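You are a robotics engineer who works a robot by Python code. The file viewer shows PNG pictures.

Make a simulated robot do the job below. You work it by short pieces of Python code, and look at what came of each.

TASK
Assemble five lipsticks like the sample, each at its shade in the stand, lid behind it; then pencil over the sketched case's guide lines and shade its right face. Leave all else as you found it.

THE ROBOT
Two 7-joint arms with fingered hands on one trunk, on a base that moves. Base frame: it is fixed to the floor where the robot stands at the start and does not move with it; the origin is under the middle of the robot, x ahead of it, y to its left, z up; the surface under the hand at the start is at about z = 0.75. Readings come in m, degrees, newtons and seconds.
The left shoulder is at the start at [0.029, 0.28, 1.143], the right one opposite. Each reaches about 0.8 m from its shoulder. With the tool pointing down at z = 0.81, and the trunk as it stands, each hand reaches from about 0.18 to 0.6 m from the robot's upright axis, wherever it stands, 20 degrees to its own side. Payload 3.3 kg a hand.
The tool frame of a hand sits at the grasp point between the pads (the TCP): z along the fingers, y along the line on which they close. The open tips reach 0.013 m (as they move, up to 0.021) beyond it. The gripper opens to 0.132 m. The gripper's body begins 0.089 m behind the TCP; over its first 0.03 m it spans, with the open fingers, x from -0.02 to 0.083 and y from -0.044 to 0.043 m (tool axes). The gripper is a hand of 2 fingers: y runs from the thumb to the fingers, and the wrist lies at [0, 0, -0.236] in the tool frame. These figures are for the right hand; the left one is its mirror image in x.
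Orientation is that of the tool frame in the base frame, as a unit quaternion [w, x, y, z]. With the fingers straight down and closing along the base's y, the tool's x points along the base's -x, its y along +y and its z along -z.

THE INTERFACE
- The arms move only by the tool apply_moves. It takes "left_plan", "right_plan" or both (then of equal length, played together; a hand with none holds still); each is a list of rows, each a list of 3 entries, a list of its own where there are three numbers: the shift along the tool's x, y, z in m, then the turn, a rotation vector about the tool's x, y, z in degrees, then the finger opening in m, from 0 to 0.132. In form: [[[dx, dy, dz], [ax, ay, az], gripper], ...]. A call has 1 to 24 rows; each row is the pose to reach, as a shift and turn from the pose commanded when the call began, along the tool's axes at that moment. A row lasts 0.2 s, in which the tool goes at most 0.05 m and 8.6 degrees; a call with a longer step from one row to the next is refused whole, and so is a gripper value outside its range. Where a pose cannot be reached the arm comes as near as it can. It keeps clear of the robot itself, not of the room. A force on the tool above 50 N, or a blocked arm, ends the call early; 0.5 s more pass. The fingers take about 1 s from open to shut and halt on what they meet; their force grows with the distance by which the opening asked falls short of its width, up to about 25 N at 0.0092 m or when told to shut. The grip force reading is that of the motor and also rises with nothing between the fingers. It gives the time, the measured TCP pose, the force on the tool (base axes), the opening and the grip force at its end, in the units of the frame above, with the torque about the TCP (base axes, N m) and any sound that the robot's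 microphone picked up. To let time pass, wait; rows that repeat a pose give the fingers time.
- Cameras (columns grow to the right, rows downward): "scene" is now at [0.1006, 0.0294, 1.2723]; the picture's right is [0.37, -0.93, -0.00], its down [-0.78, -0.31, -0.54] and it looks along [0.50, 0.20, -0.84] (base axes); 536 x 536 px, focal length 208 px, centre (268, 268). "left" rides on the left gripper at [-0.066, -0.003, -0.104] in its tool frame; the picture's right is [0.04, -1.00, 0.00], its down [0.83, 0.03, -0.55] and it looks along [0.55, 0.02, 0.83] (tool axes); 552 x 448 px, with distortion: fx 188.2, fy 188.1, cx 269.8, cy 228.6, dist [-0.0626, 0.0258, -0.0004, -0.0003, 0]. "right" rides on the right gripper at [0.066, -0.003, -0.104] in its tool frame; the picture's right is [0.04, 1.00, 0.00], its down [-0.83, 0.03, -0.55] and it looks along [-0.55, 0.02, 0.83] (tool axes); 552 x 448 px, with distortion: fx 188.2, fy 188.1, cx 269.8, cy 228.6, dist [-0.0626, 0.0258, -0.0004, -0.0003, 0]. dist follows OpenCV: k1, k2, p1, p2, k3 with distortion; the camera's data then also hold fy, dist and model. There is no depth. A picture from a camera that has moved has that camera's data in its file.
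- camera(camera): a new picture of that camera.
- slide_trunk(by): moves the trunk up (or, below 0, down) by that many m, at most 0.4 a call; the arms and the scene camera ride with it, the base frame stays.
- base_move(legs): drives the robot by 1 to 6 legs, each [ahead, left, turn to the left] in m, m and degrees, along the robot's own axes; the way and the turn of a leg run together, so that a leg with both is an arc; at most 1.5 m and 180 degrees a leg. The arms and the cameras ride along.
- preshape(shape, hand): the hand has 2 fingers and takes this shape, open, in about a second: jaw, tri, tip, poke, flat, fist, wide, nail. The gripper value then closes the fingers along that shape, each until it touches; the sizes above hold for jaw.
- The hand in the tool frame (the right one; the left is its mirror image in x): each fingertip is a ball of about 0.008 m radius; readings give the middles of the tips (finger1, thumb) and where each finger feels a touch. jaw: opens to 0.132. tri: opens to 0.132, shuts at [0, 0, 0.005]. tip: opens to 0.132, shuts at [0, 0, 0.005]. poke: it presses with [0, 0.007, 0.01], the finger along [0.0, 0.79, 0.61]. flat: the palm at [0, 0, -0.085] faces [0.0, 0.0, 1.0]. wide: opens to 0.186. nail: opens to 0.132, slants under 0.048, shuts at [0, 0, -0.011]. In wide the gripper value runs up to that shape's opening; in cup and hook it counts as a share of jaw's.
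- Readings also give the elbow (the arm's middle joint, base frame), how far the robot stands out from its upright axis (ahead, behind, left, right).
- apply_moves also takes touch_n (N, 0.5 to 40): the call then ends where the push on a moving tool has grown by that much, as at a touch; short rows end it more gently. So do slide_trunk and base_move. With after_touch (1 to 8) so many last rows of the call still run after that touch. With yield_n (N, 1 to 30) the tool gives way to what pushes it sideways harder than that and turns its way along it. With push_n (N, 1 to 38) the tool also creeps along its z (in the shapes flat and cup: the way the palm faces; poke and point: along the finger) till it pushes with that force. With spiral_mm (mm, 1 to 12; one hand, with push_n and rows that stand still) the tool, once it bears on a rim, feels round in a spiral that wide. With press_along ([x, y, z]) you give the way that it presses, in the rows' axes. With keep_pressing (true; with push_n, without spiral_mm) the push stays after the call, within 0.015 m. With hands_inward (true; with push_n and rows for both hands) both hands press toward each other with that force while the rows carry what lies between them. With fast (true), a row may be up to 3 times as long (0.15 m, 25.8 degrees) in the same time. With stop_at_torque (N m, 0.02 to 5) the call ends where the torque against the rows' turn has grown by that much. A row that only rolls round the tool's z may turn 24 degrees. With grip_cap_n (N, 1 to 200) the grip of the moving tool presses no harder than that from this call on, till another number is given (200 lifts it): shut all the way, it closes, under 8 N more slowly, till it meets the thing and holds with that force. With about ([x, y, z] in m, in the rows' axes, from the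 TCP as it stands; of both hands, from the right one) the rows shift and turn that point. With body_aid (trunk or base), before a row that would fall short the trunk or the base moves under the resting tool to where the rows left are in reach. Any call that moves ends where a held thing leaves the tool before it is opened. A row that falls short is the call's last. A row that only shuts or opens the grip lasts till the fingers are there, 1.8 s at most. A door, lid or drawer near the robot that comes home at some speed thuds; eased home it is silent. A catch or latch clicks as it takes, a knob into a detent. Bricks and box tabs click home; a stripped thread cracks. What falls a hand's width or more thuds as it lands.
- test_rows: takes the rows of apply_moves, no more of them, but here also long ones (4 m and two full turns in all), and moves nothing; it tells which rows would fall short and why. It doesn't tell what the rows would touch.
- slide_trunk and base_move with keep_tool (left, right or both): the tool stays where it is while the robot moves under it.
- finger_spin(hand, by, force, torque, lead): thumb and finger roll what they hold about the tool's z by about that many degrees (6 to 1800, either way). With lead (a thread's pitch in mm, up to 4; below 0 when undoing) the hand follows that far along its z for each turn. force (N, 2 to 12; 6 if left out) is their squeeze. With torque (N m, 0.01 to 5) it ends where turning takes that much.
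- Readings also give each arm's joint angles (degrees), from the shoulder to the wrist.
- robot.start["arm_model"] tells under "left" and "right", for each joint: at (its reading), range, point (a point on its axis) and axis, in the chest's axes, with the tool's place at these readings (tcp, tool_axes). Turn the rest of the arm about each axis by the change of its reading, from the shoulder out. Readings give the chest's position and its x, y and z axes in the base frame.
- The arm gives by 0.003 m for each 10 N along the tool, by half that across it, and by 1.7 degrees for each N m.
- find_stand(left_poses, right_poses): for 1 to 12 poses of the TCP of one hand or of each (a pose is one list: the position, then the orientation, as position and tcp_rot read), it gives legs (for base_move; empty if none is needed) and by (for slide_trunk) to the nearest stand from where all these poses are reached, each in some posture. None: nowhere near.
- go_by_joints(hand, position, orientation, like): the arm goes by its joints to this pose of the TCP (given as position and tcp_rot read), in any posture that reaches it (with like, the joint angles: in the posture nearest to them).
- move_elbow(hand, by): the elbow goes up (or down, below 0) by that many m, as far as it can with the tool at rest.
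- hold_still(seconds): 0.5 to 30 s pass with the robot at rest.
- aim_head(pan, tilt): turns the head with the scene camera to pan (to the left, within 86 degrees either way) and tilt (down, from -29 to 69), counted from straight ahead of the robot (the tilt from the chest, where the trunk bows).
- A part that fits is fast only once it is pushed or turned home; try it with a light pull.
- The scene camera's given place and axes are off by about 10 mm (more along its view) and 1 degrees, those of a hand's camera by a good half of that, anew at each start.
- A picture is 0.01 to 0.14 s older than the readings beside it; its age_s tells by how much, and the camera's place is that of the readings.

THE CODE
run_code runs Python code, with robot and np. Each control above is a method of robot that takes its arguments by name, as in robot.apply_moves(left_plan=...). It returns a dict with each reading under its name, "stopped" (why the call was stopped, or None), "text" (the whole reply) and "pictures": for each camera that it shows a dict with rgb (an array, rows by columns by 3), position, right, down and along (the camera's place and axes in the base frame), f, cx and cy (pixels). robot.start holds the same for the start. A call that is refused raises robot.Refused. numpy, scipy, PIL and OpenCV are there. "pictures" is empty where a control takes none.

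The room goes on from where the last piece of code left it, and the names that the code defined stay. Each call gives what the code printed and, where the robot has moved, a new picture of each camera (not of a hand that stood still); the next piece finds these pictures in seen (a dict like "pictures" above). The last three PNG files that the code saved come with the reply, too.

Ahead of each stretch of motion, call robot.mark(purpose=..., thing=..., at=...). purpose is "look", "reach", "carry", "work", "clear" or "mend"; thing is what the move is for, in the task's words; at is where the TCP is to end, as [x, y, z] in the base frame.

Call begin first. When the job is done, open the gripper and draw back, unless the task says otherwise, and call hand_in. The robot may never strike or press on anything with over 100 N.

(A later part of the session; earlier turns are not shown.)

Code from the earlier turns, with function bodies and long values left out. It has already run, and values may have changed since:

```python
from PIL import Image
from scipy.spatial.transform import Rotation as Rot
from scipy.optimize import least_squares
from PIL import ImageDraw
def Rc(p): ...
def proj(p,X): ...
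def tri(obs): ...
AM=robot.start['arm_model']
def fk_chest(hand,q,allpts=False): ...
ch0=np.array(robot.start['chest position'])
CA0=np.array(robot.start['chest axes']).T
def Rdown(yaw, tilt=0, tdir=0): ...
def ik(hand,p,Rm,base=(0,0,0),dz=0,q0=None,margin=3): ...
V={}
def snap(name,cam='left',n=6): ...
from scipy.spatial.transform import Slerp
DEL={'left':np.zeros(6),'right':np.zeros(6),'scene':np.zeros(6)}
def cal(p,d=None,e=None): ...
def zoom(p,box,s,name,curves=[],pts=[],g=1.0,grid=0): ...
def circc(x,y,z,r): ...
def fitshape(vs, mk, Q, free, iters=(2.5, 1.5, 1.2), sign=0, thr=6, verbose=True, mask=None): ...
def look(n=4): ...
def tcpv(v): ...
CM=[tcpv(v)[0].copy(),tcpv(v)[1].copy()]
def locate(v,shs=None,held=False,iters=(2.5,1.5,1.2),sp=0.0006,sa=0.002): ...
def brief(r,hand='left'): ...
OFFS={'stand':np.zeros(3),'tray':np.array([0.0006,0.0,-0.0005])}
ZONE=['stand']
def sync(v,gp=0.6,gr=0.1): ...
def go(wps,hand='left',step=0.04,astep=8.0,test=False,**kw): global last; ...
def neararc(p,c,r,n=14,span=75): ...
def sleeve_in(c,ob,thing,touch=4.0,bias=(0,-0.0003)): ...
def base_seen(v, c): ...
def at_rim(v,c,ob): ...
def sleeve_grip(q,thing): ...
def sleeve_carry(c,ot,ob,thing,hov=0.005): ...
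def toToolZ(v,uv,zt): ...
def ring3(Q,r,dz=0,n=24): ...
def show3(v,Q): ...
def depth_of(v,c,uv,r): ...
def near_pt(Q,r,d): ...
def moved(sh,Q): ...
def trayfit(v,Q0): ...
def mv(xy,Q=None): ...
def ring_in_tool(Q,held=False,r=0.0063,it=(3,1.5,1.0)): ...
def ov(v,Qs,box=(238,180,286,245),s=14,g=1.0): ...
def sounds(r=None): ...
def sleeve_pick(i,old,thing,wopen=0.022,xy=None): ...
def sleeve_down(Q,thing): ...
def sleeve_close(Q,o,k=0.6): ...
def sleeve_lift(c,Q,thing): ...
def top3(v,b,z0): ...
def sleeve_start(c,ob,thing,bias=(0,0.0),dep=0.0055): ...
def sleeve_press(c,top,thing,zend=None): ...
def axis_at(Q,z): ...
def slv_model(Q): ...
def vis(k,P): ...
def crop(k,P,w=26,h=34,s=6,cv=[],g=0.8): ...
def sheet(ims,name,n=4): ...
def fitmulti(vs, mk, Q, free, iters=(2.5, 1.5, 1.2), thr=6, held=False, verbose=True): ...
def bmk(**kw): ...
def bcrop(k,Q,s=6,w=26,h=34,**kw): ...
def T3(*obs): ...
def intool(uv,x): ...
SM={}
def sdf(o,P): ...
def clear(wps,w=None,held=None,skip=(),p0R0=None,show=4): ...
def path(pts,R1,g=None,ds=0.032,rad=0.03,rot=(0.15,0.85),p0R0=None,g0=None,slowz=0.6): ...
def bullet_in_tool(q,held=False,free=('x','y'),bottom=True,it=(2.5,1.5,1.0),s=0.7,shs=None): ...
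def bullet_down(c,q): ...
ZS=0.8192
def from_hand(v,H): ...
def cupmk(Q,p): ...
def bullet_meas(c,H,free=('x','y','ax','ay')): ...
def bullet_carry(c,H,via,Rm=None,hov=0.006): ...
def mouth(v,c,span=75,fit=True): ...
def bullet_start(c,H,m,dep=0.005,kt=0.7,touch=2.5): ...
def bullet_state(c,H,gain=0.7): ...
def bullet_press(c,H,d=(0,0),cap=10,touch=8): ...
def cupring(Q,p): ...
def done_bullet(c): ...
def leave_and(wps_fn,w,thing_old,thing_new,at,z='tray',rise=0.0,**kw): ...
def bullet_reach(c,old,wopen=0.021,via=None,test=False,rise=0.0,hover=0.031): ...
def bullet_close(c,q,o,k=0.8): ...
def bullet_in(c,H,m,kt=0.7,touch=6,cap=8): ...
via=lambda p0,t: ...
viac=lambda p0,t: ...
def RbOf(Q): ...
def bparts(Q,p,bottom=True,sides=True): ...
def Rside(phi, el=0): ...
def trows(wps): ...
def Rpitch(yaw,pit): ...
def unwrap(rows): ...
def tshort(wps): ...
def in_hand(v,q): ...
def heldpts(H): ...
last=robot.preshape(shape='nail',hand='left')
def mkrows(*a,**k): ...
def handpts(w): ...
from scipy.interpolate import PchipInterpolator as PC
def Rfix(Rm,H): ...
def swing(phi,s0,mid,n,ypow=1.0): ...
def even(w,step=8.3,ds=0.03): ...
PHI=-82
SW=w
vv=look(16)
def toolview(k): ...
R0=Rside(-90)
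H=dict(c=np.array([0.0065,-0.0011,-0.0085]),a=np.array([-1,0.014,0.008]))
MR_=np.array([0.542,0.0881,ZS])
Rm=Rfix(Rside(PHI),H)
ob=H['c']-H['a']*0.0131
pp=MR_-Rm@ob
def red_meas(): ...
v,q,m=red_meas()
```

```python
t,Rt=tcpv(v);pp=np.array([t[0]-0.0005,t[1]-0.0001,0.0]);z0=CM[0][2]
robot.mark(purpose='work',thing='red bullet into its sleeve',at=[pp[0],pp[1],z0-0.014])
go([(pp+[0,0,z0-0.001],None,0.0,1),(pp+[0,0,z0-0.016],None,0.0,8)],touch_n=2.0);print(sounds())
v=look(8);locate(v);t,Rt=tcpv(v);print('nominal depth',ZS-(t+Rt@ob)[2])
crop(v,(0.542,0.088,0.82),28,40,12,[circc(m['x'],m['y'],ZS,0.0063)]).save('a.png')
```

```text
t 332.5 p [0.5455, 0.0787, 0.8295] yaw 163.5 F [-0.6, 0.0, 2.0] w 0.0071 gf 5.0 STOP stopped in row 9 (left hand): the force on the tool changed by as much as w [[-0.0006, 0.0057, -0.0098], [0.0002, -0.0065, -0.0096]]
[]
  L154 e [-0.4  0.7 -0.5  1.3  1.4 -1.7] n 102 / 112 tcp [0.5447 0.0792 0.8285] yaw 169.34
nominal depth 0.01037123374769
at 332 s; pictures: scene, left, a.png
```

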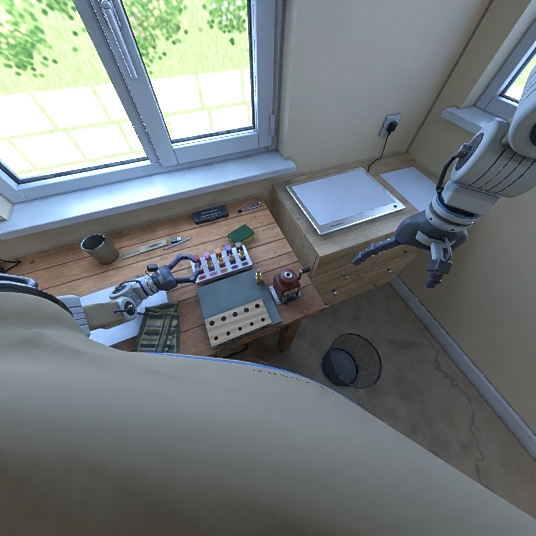

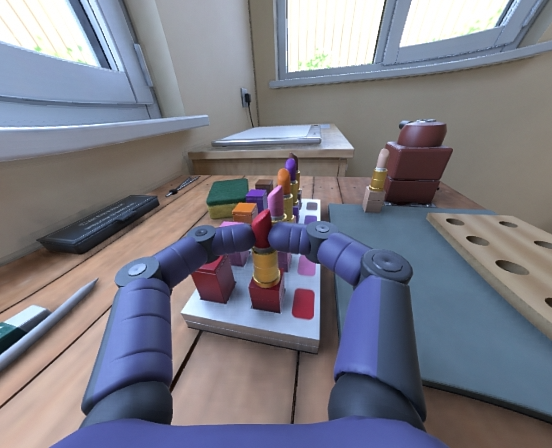

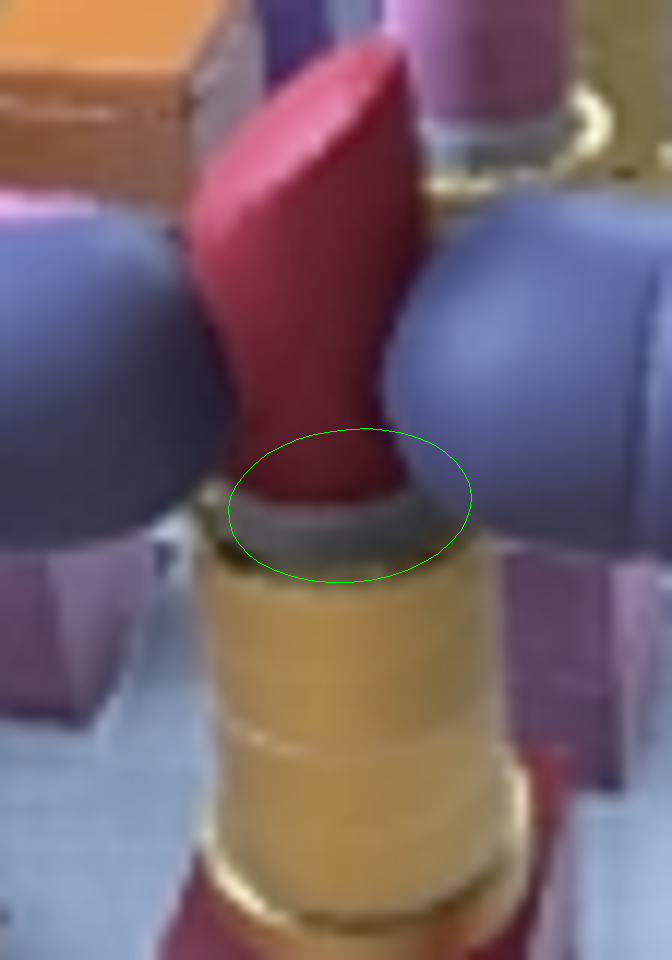

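```python
from scipy.ndimage import map_coordinates,gaussian_filter
def ortho(k,x0,x1,y0,y1,z=0.751,res=0.0003):
    # top view: picture up = +X, picture left = +Y
    p=cal(k) if isinstance(k,str) else k;xs=np.arange(x1,x0,-res);ys=np.arange(y1,y0,-res);X,Y=np.meshgrid(xs,ys,indexing='ij')
    P=np.c_[X.ravel(),Y.ravel(),np.full(X.size,z)];cc=(P-p['position'])@Rc(p);u=proj(p,P);a=p.get('f32',p['rgb']).astype(np.float32)
    ok=(cc[:,2]>0.01)&(np.hypot(cc[:,0],cc[:,1])<2.3*cc[:,2]);u[~ok]=-10
    im=np.stack([map_coordinates(a[...,c],[u[:,1],u[:,0]],order=3,mode='constant') for c in range(3)],-1).reshape(*X.shape,3)
    return im
def oimg(im,x0,x1,y0,y1,res,lo=0,hi=255,grid=0.05,curves=[]):
    I=Image.fromarray(np.clip((im-lo)/(hi-lo)*255,0,255).astype(np.uint8)).convert('RGB');d=ImageDraw.Draw(I);T=lambda x,y:((y1-y)/res,(x1-x)/res)
    if grid:
        for x in np.arange(np.ceil(x0/grid)*grid,x1,grid): d.line([T(x,y1),T(x,y1-12*res)],fill=(255,0,0));d.text(T(x,y1-14*res),'%.3f'%x,fill=(255,0,0))
        for y in np.arange(np.ceil(y0/grid)*grid,y1,grid): d.line([T(x1,y),T(x1-12*res,y)],fill=(255,0,0));d.text(T(x1-14*res,y),'%.3f'%y,fill=(255,0,0))
    for c in curves: d.line([T(*a[:2]) for a in c],fill=(0,200,0))
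    return I
for k in ('L0','L1'): print(k,cal(k)['position'])
bx_=(0.28,0.70,0.17,0.60)
oimg(ortho('L0',*bx_,res=0.0004),*bx_,0.0004).save('a.png');oimg(ortho('L1',*bx_,res=0.0004),*bx_,0.0004).save('b.png')
```

```text
L0 [0.4354 0.1657 1.0075]
L1 [0.4352 0.1658 1.137 ]
at 332 s; pictures: a.png, b.png
```

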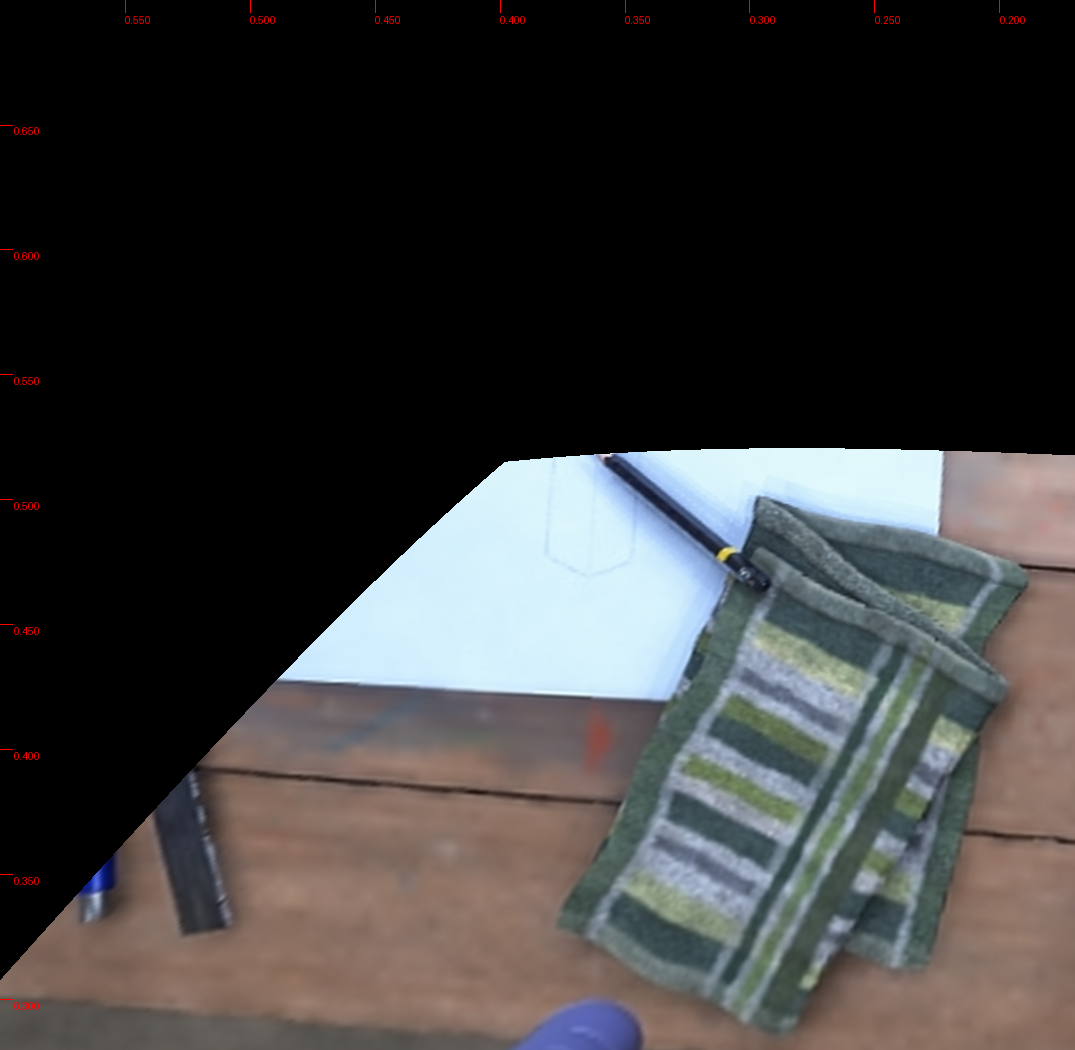

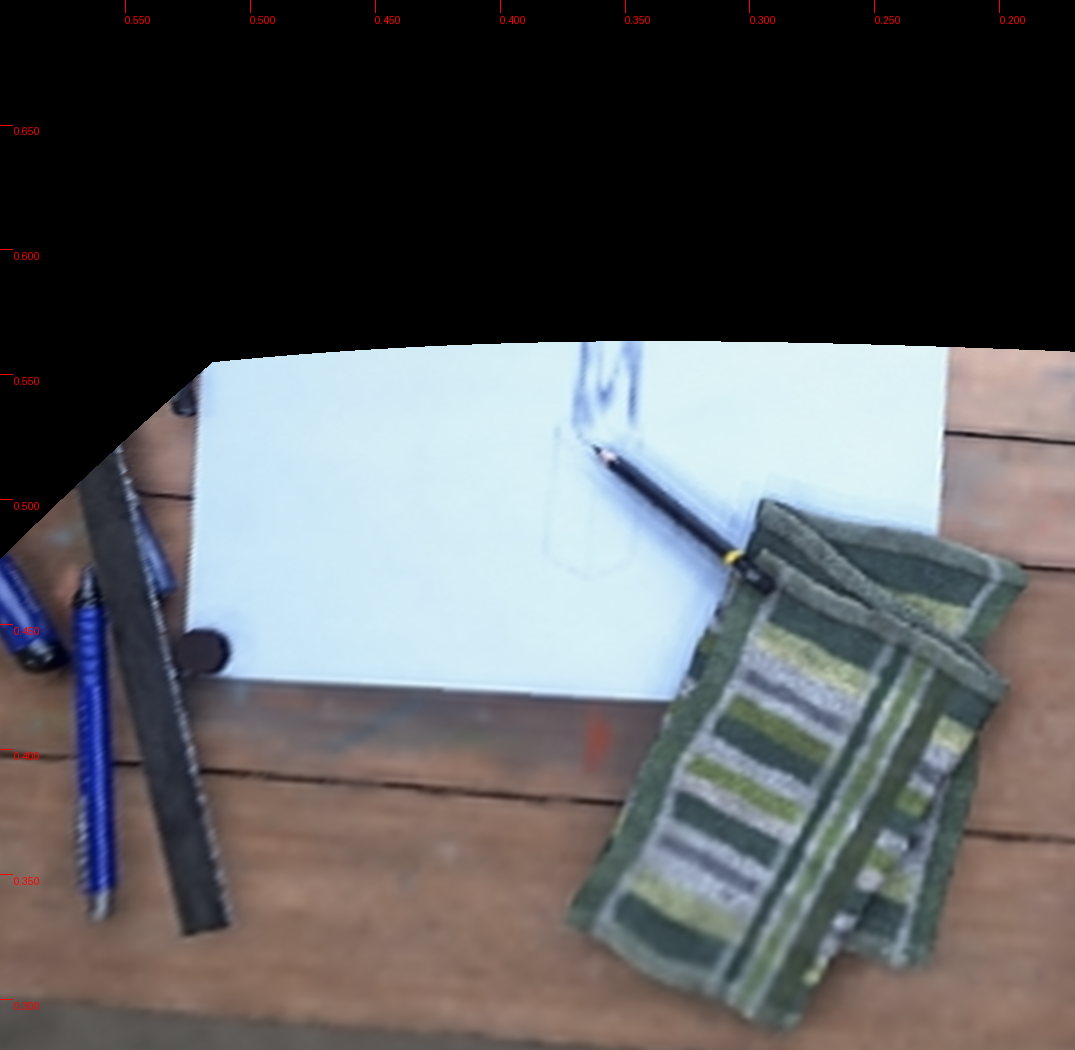

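```python
done_bullet('re')
def upx(k,x,y,z=0.751): return proj(cal(k),np.array([[x,y,z]]))[0]
band=tri([(cal('L0'),upx('L0',0.70-553*0.0004,0.60-727*0.0004)),(cal('L1'),upx('L1',0.70-557*0.0004,0.60-733*0.0004))]);print('band',band)
print('tip',0.70-448*0.0004,0.60-595*0.0004)
Gp=np.array([0.505,0.342,0.755]);p0=CM[0];R0_=CM[1]
def unp(yaw,n=6,zh=0.85):
    sl=Slerp([0,1],Rot.from_matrix([R0_,Rdown(yaw)]));f=PC([0,0.25,1],np.array([p0+[0,0.03,0.03],p0+[-0.01,0.09,0.05],np.r_[Gp[:2],zh]]))
    return [(p0+[0,0.03,0.03],None,0.026)]+[(f(s),sl(s).as_matrix(),0.02) for s in np.linspace(0,1,n+1)[1:]]+[(np.r_[Gp[:2],0.748],None,0.02)]
print(tshort(unp(231)))
qq=np.array(last['left_joint angles'],float)
for a in unp(231):
    qq,e=ik('left',a[0],R0_ if a[1] is None and a[0][2]>0.8 else (Rdown(231) if a[1] is None else a[1]),(0,0.09,-48),0.13,qq);print(qq.round(0),round(e,1))
qg=qq
for phi in (250,270,290,310,330,350):
    w=unp(231)+[(np.r_[Gp[:2],0.80],None,0.0)]+[(np.array([0.51,0.36,0.81]),Rpitch(231+(phi-231)*s,66*s),0.0) for s in (0.25,0.5,0.75,1)]+[((0.53,0.345,0.772),None,0.0),((0.47,0.345,0.772),None,0.0),((0.47,0.382,0.772),None,0.0),((0.53,0.382,0.772),None,0.0)]
    q1=qg.copy()
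    for a in w[9:13]: q1,e=ik('left',a[0],a[1],(0,0.09,-48),0.13,q1)
    print(phi,q1.round(0),round(e,1),tshort(w))
```

```text
band (array([0.4761, 0.3017, 0.7646]), [0.5, 0.3])
tip 0.5207999999999999 0.362
every row is in reach
[ -8.  47. -38.  55.  40.  62. 154.] 0.0
[-17.  69. -46.  75.  40.  48. 149.] 0.0
[-22.  86. -51.  86.  37.  40. 143.] 0.0
[-26. 100. -53.  96.  31.  32. 136.] 0.0
[-30. 112. -53. 104.  23.  22. 130.] 0.0
[-37. 120. -48. 111.  14.  10. 126.] 0.0
[-46. 124. -39. 116.   3.  -4. 125.] 0.0
[-18.  82. -33.  96. -37. -12. 100.] 0.0
250 [ -1.  57. -59.  12.  -0. 102. 115.] 22.4 left hand would fall short: row 13, 14, 15, 16, 17 (row 13: the arm is stretched; short by 0.001 m and 13.0 degrees; the last pose is in reach with the trunk moved by -0.3 m; with body_aid the robot l
270 [-13.  53. -35.  13.   2.  98. 123.] 0.0 left hand would fall short: row 14, 15, 16, 17 (row 14: the arm is stretched; short by 0.045 m and 3.0 degrees; the last pose is in reach with the trunk moved by -0.2 m; with body_aid the robot looks 
290 [-39.  49. -22.  42.  50.  66. 165.] 0.0 left hand would fall short: row 17 (row 17: the arm is stretched; short by 0.028 m and 0.0 degrees; the last pose is in reach with the trunk moved by -0.1 m; with body_aid the robot looks for a place 
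310 [-48.  52. -34.  63.  65.  31. 169.] 0.0 every row is in reach
330 [-46.  53. -46.  80.  75.   3. 164.] 0.0 every row is in reach
350 [-42.  47. -47.  92.  81. -16. 153.] 0.0 every row is in reach
at 332 s; pictures: scene
```

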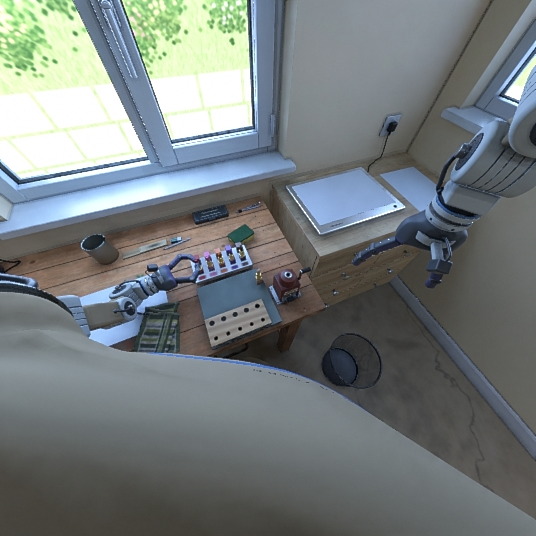

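```python
rg=np.array(AM['left']['range'])
def best_ik(P,Rm,q0,base=(0,0.09,-48),dz=0.13):
    B=Rot.from_euler('z',base[2],degrees=True).as_matrix();c=np.array([base[0],base[1],dz])+B@ch0;C=B@CA0
    pc=C.T@(np.array(P)-c);Rcx=C.T@Rm;mid=rg.mean(1);hw=(rg[:,1]-rg[:,0])/2
    def f(q):
        a,b=fk_chest('left',q);return np.r_[(a-pc)*1000,Rot.from_matrix(b@Rcx.T).as_rotvec()*200,0.3*((q-mid)/hw)**3]
    s=least_squares(f,np.clip(q0,rg[:,0]+1,rg[:,1]-1),bounds=(rg[:,0],rg[:,1]),max_nfev=200);q=s.x
    return q,np.linalg.norm(s.fun[:6]),np.minimum(q-rg[:,0],rg[:,1]-q).min()
for pit in (45,55,65):
    for phi in (290,305,320,335,350):
        q1,e,mg=best_ik((0.50,0.363,0.772),Rpitch(phi,pit),np.array([-30,55,-45,70,50,20,150.]));print(pit,phi,q1.round(0),round(e,1),'margin',round(mg))
q1,e,mg=best_ik((0.505,0.342,0.748),Rdown(231),np.array([-18,82,-33,96,-37,-12,100.]));print('grasp',q1.round(0),e,mg)
s_=snap('S_p','scene',6);zoom(s_,(0,180,260,400),4.5,'a.png',g=0.8)
zoom('L144',(200,300,380,430),6,'b.png',g=0.8)
```

```text
45 290 [-45.  71. -46.  70.  47.  29. 160.] 0.0 margin 12
45 305 [-42.  73. -57.  79.  56.  11. 167.] 0.0 margin 5
45 320 [-41.  72. -60.  88.  60.  -5. 169.] 0.0 margin 3
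45 335 [-42.  69. -56.  97.  61. -19. 169.] 0.0 margin 3
45 350 [-49.  61. -39. 104.  58. -31. 165.] 0.0 margin 7
55 290 [-51.  49.   7.  62. -10.  52. 118.] 0.0 margin 15
55 305 [-56.  37.  19.  74. -11.  38. 120.] 0.0 margin 10
55 320 [-61.  36.   7.  85.  16.  23. 137.] 0.0 margin 5
55 335 [-60.  32.   2.  93.  27.   7. 141.] 0.0 margin 6
55 350 [-55.  17.   9. 100.  24.  -5. 133.] 0.0 margin 11
65 290 [-31.  47.  -0.  32. -34.  74.  95.] 0.0 margin 30
65 305 [-48.  34.  16.  60. -11.  54. 116.] 0.0 margin 18
65 320 [-51.  21.  25.  73.  -9.  39. 117.] 0.0 margin 15
65 335 [-51.  13.  22.  84.   6.  26. 123.] 0.0 margin 15
65 350 [-50.  11.  10.  90.  28.  11. 130.] 0.0 margin 16
grasp [  3.  85. -58.  97. -33. -11. 103.] 4.875436201102638e-05 47.32392675541983
at 332 s; pictures: a.png, b.png
```

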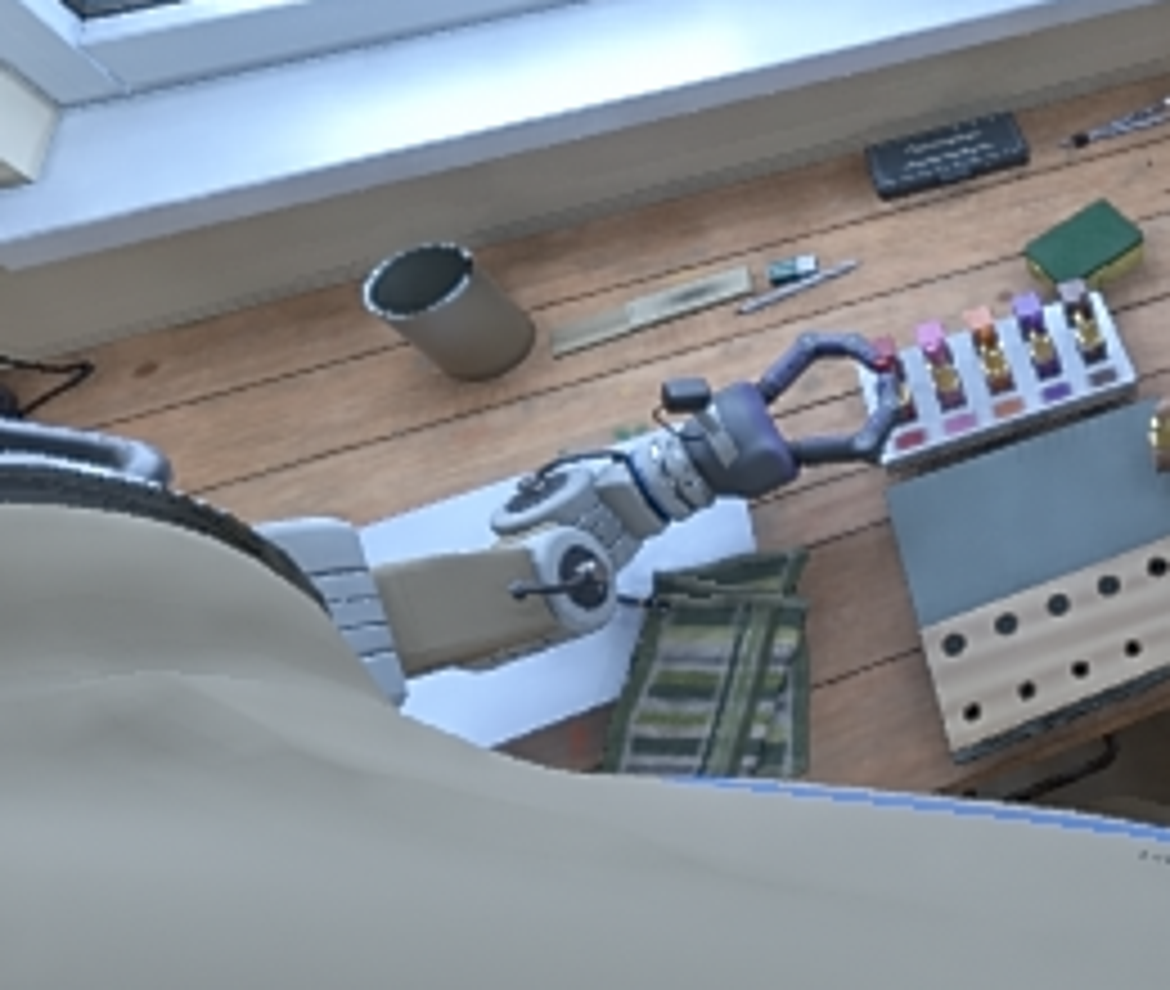

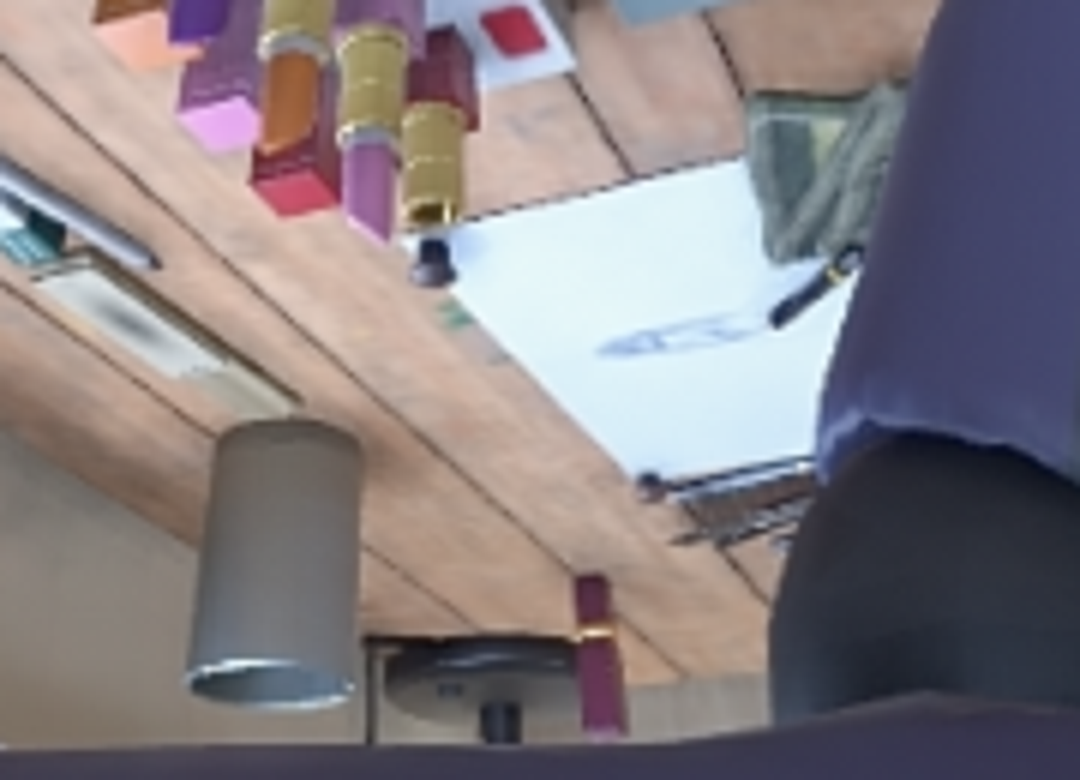

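```python
import warnings
for base,dz in [((0,0.09,-48),0.13),((0,0.09,-48),0.0),((0,0.09,-48),-0.1),((0,0.09,-25),0.13),((0,0.09,-25),0.03),((0,0.09,0),0.13),((0,0.09,0),0.03)]:
    qg,eg,mg=best_ik((0.505,0.342,0.748),Rdown(231),np.array([3,85,-58,97,-33,-11,103.]),base,dz);out=[]
    for phi in (275,290,305,320,335,350,365):
        q1=qg.copy()
        for s in (0.33,0.66,1): q1,e,m_=best_ik((0.50,0.363,0.772),Rpitch(231+(phi-231)*s,58*s),q1,base,dz)
        out.append((round(m_) if e<0.5 else -1,phi,q1.round(0)))
    b_=max(out,key=lambda a:a[0]);print(base,dz,'grasp',qg.round(0),round(eg,1),round(mg),'|',[a[0] for a in out],b_[1],b_[2])
```

```text
(0, 0.09, -48) 0.13 grasp [  3.  85. -58.  97. -33. -11. 103.] 0.0 47 | [30, 21, 14, 8, 10, 12, 19] 275 [-25.  56. -20.  32. -27.  77.  99.]
(0, 0.09, -48) 0.0 grasp [ 18. 107. -64. 119. -41.  -5. 113.] 0.0 25 | [10, 6, 2, -1, -1, -1, -1] 275 [ 109.  126. -137.   73.  -50.   58.   97.]
(0, 0.09, -48) -0.1 grasp [ 27. 122. -56. 127. -52.   8. 117.] 0.0 17 | [14, 8, 9, 1, -1, -1, -1] 275 [  87.  133. -112.   90.  -46.   60.  111.]
(0, 0.09, -25) 0.13 grasp [ 59.  53. -90.  73. -58. -11.  93.] 0.0 26 | [25, 43, 41, 40, 34, 35, 38] 290 [  4.  55. -26.  48. -41.  46. 100.]
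(0, 0.09, -25) 0.03 grasp [  83.   61. -107.   93.  -66.   -5.  107.] 0.0 18 | [41, 39, 32, 15, 19, 24, 23] 275 [ 14.  72. -40.  63. -43.  53. 107.]
(0, 0.09, 0) 0.13 grasp [ 49.  -1.  -5.  25. -10. -72. -26.] 0.0 22 | [-1, -1, 25, 32, 33, 38, 35] 350 [  2.  15. -12.  80.  -5. -17. 105.]
(0, 0.09, 0) 0.03 grasp [  85.    8. -118.   38.  -65.   18.   87.] 0.0 19 | [-1, 36, 36, 37, 47, 39, 40] 335 [  4.  29.  -6.  97. -33. -24. 122.]
at 332 s; pictures: none, as the robot has not moved
```

```python
p0=CM[0].copy();zt_=CM[1][:,2]
pE=p0-zt_*0.05+[0,0,0.055]
wps=path([p0-zt_*0.035+[0,0,0.008],pE],Rpitch(268,62),rot=(0.35,1.0),rad=0.02,ds=0.02)
clear(wps,0.028,show=4)
robot.mark(purpose='clear',thing='red bullet in its sleeve',at=pE.tolist())
go([(None,None,0.028)]);go(wps)
v=look(10);locate(v);sync(v,0.7)
zoom(v,(150,150,420,380),4,'a.png',g=0.85)
```

```text
clear [(7.7, 'wre'), (8.5, 'sre'), (14.2, 'cloth'), (14.9, 'l9')]
t 333.7 p [0.546, 0.0791, 0.8295] yaw 163.4 F [-0.4, -0.6, -1.4] w 0.0272 gf 0.1  
t 335.4 p [0.5372, 0.1306, 0.8841] yaw -92.4 F [0.1, 0.8, 0.2] w 0.0277 gf 0.1  
  L155 e [-0.6 -0.2 -0.2 -0.1  1.5 -0.3] n 169 / 177 tcp [0.5374 0.1295 0.8829] yaw -92.26
  off from commanded [ 0.42 -0.31 -1.24] [-0.03 -0.08 -0.1 ]
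at 335 s; pictures: scene, left, a.png
```

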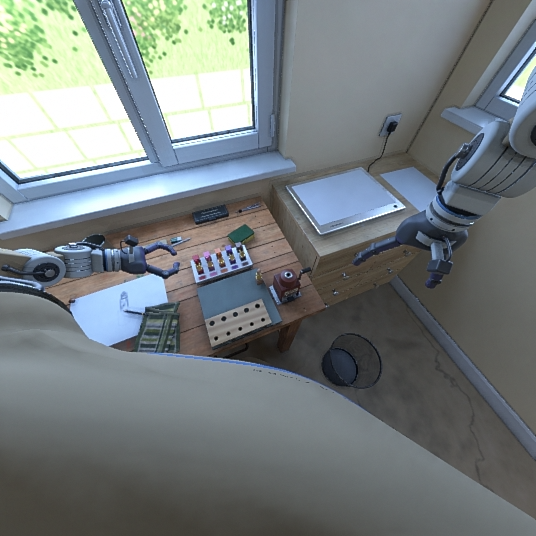

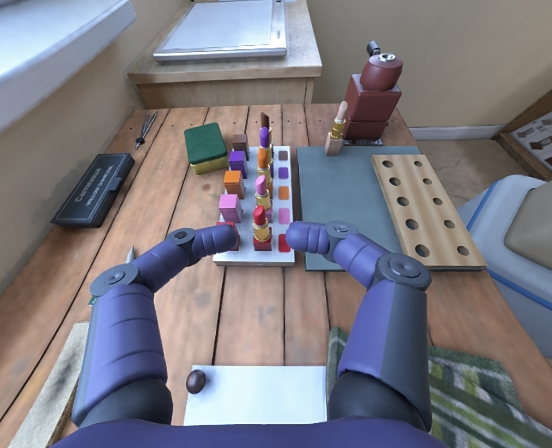

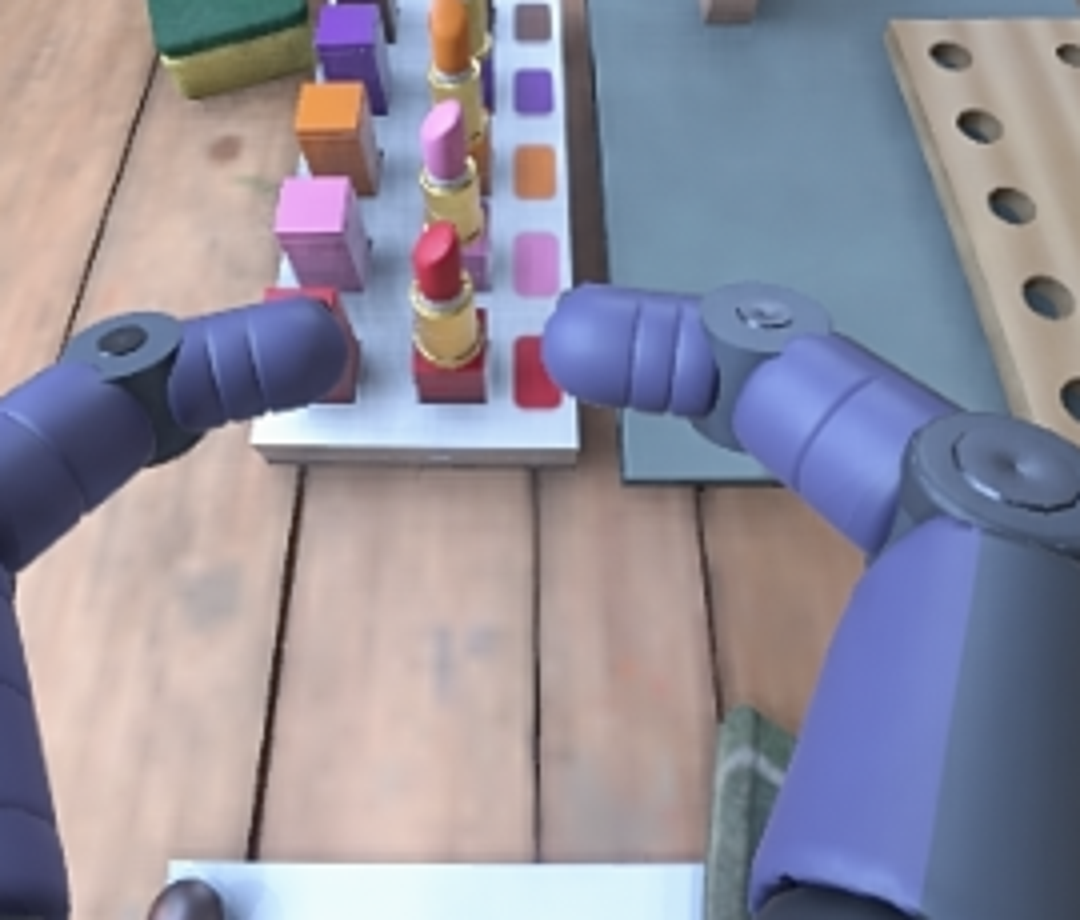

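```python
ims=[]
for k in ('S0','S1'):
    p=cal(k);u=proj(p,np.array([[0.405,0.531,0.995],[0.25,0.5,1.1],[0.479,0.337,0.883]]));ims.append(zoom(p,(0,0,536,536),1.3,None,[],[u]))
sheet(ims,'a.png',2)
```

```text
at 335 s; pictures: a.png
```

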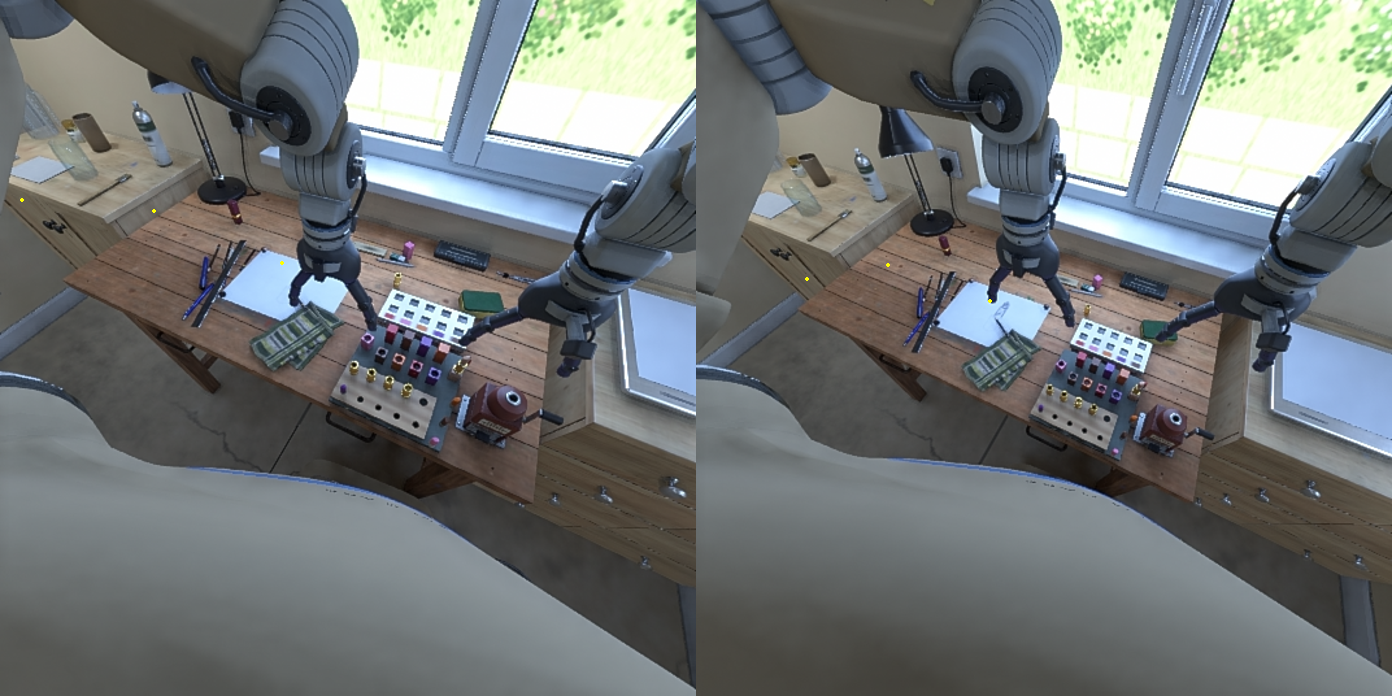

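```python
Lh=tri([(cal('S0'),(168/1.3,88/1.3)),(cal('S1'),(207/1.3,152/1.3))]);print('lamp head',Lh)
assert np.linalg.norm(Lh[0][:2]-[0.405,0.531])>0.2
robot.mark(purpose='reach',thing='pencil',at=[0.503,0.34,0.748])
last=robot.base_move(legs=[[0,0,23]]);brief(last,'left');print(last['robot x, y, heading'] if 'robot x, y, heading' in last else last['text'][-400:])
v=look(12);print(tcpv(v)[0])
zoom(v,(0,0,552,448),2,'a.png')
```

```text
lamp head (array([0.6795, 0.6633, 1.0889]), [3.9, 3.2])
t 337.0 p [0.4759, 0.3399, 0.8842] yaw -68.7 F [-0.2, 0.0, -0.1] w 0.0277 gf 0.1  
[-0.0034, 0.0926, -24.3]
[0.4773 0.3401 0.8841]
at 337 s; pictures: scene, right, left, a.png
```

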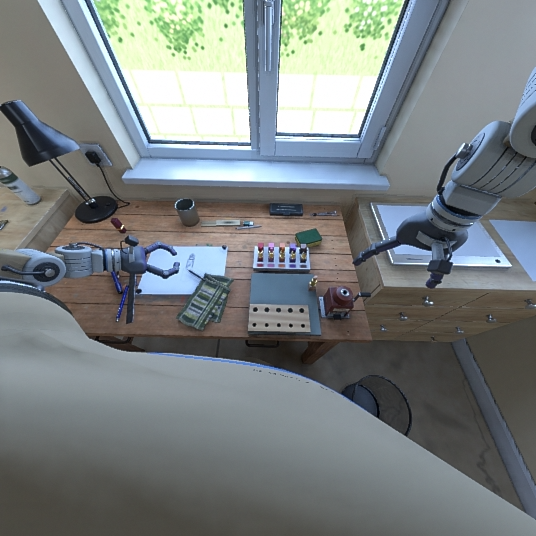

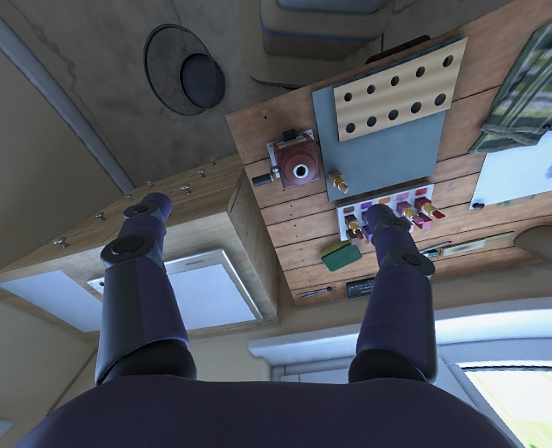

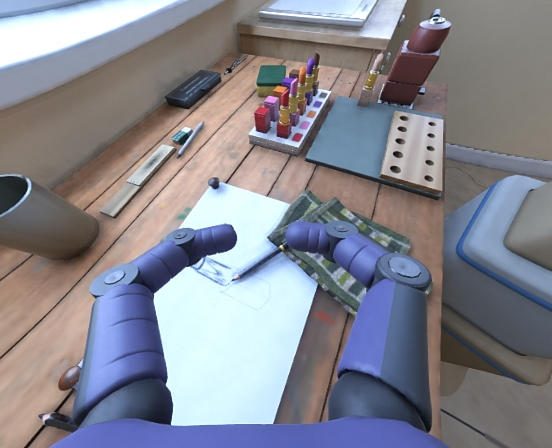

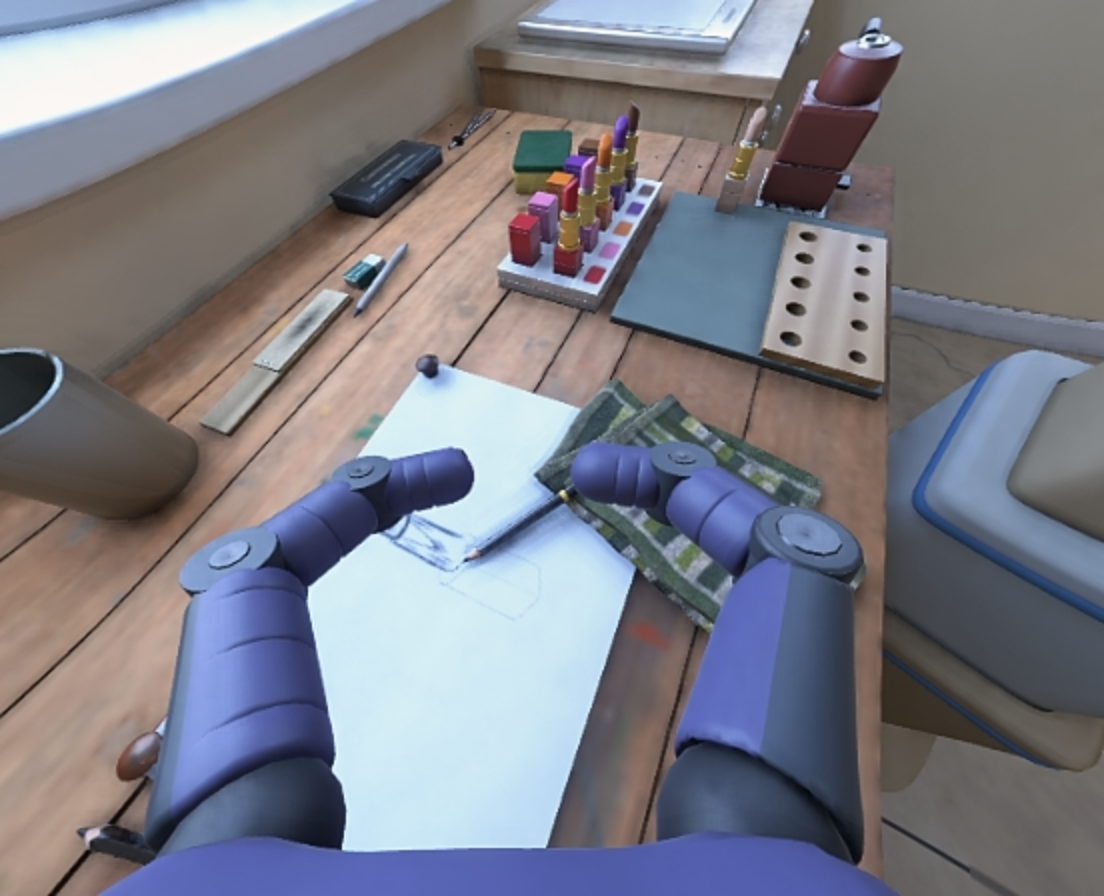

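```python
import inspect
print(v, OFFS, ZONE, DEL)
zoom(v,(0,0,552,448),2,'a.png')
snap('S200','scene',10)
zoom(V['S200'],(0,0,536,536),2,'b.png')
```

```text
L156 {'stand': array([-0.0015, -0.0051, -0.0044]), 'tray': array([ 0.0009, -0.0003, -0.0009])} ['stand'] {'left': array([ 0.005 , -0.001 ,  0.0045,  0.0012, -0.001 ,  0.0036]), 'right': array([0., 0., 0., 0., 0., 0.]), 'scene': array([0., 0., 0., 0., 0., 0.]), 'left0': array([0., 0., 0., 0., 0., 0.])}
at 337 s; pictures: a.png, b.png
```

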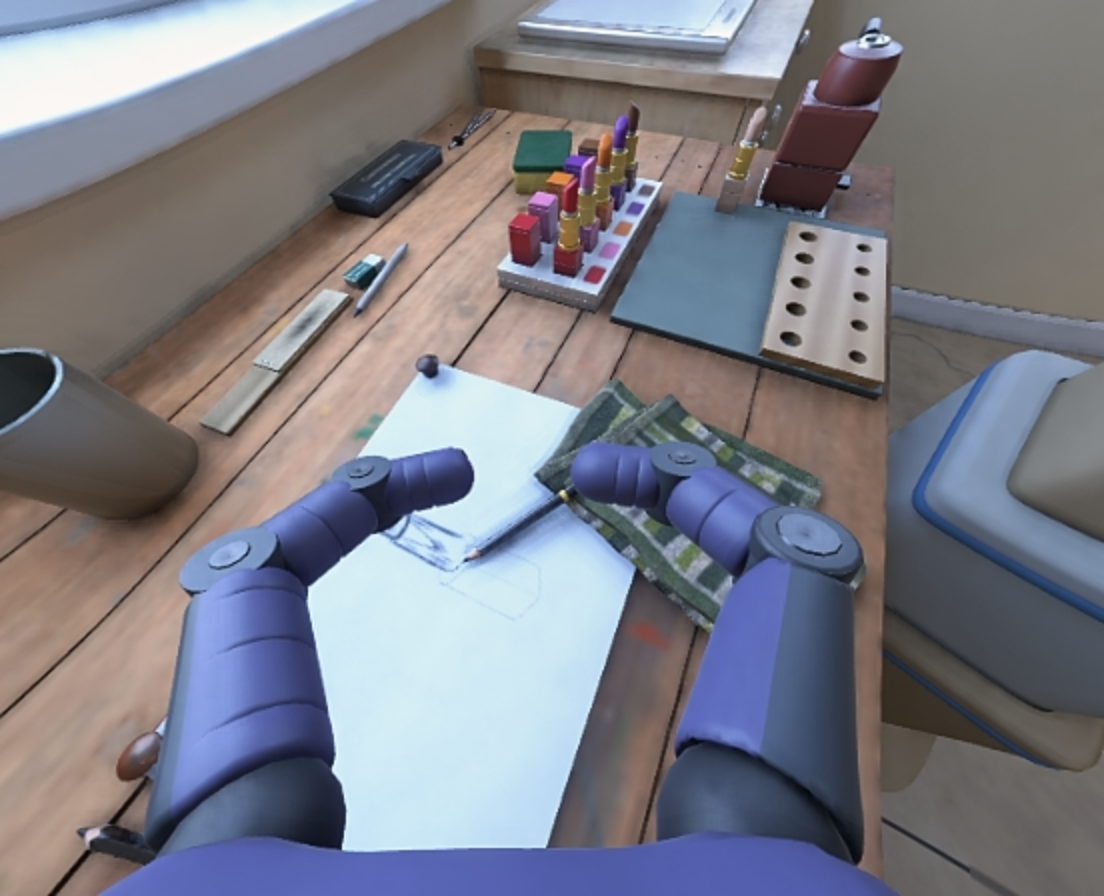

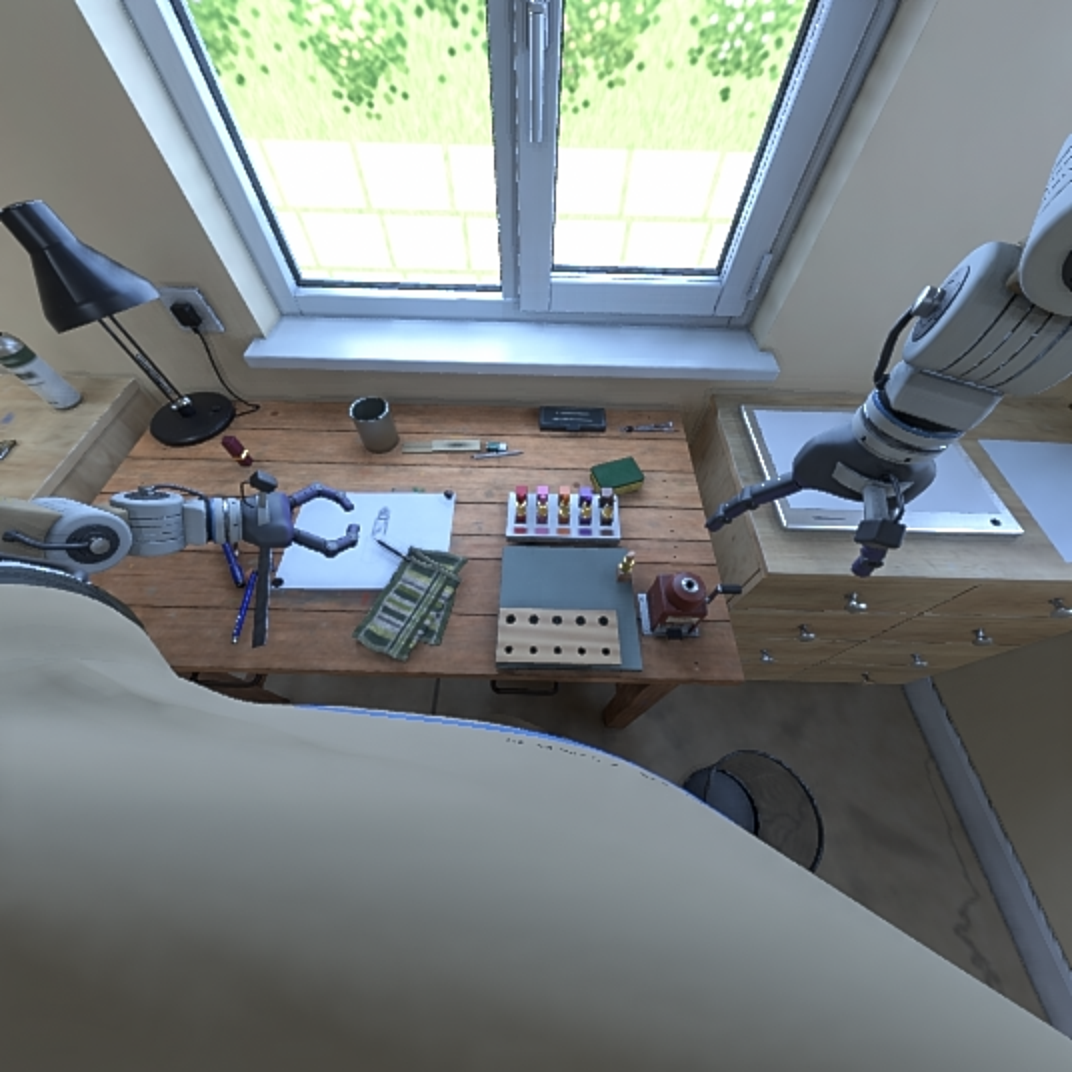

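```python
v=look(40);locate(v)
bx=(0.44,0.60,0.27,0.42)
im=ortho(v,*bx,z=0.7505,res=0.00015)
oimg(im,*bx,0.00015,lo=0,hi=255,grid=0.01).save('a.png')
g=im.mean(-1,keepdims=True).repeat(3,-1)
oimg(g,*bx,0.00015,lo=190,hi=250,grid=0.01).save('b.png')
zoom(v,(170,220,310,330),8,'c.png')
```

```text
L157 e [-0.1  0.2 -0.3  1.3  0.4  0. ] n 195 / 210 tcp [0.4772 0.3405 0.8838] yaw -68.70
at 337 s; pictures: a.png, b.png, c.png
```

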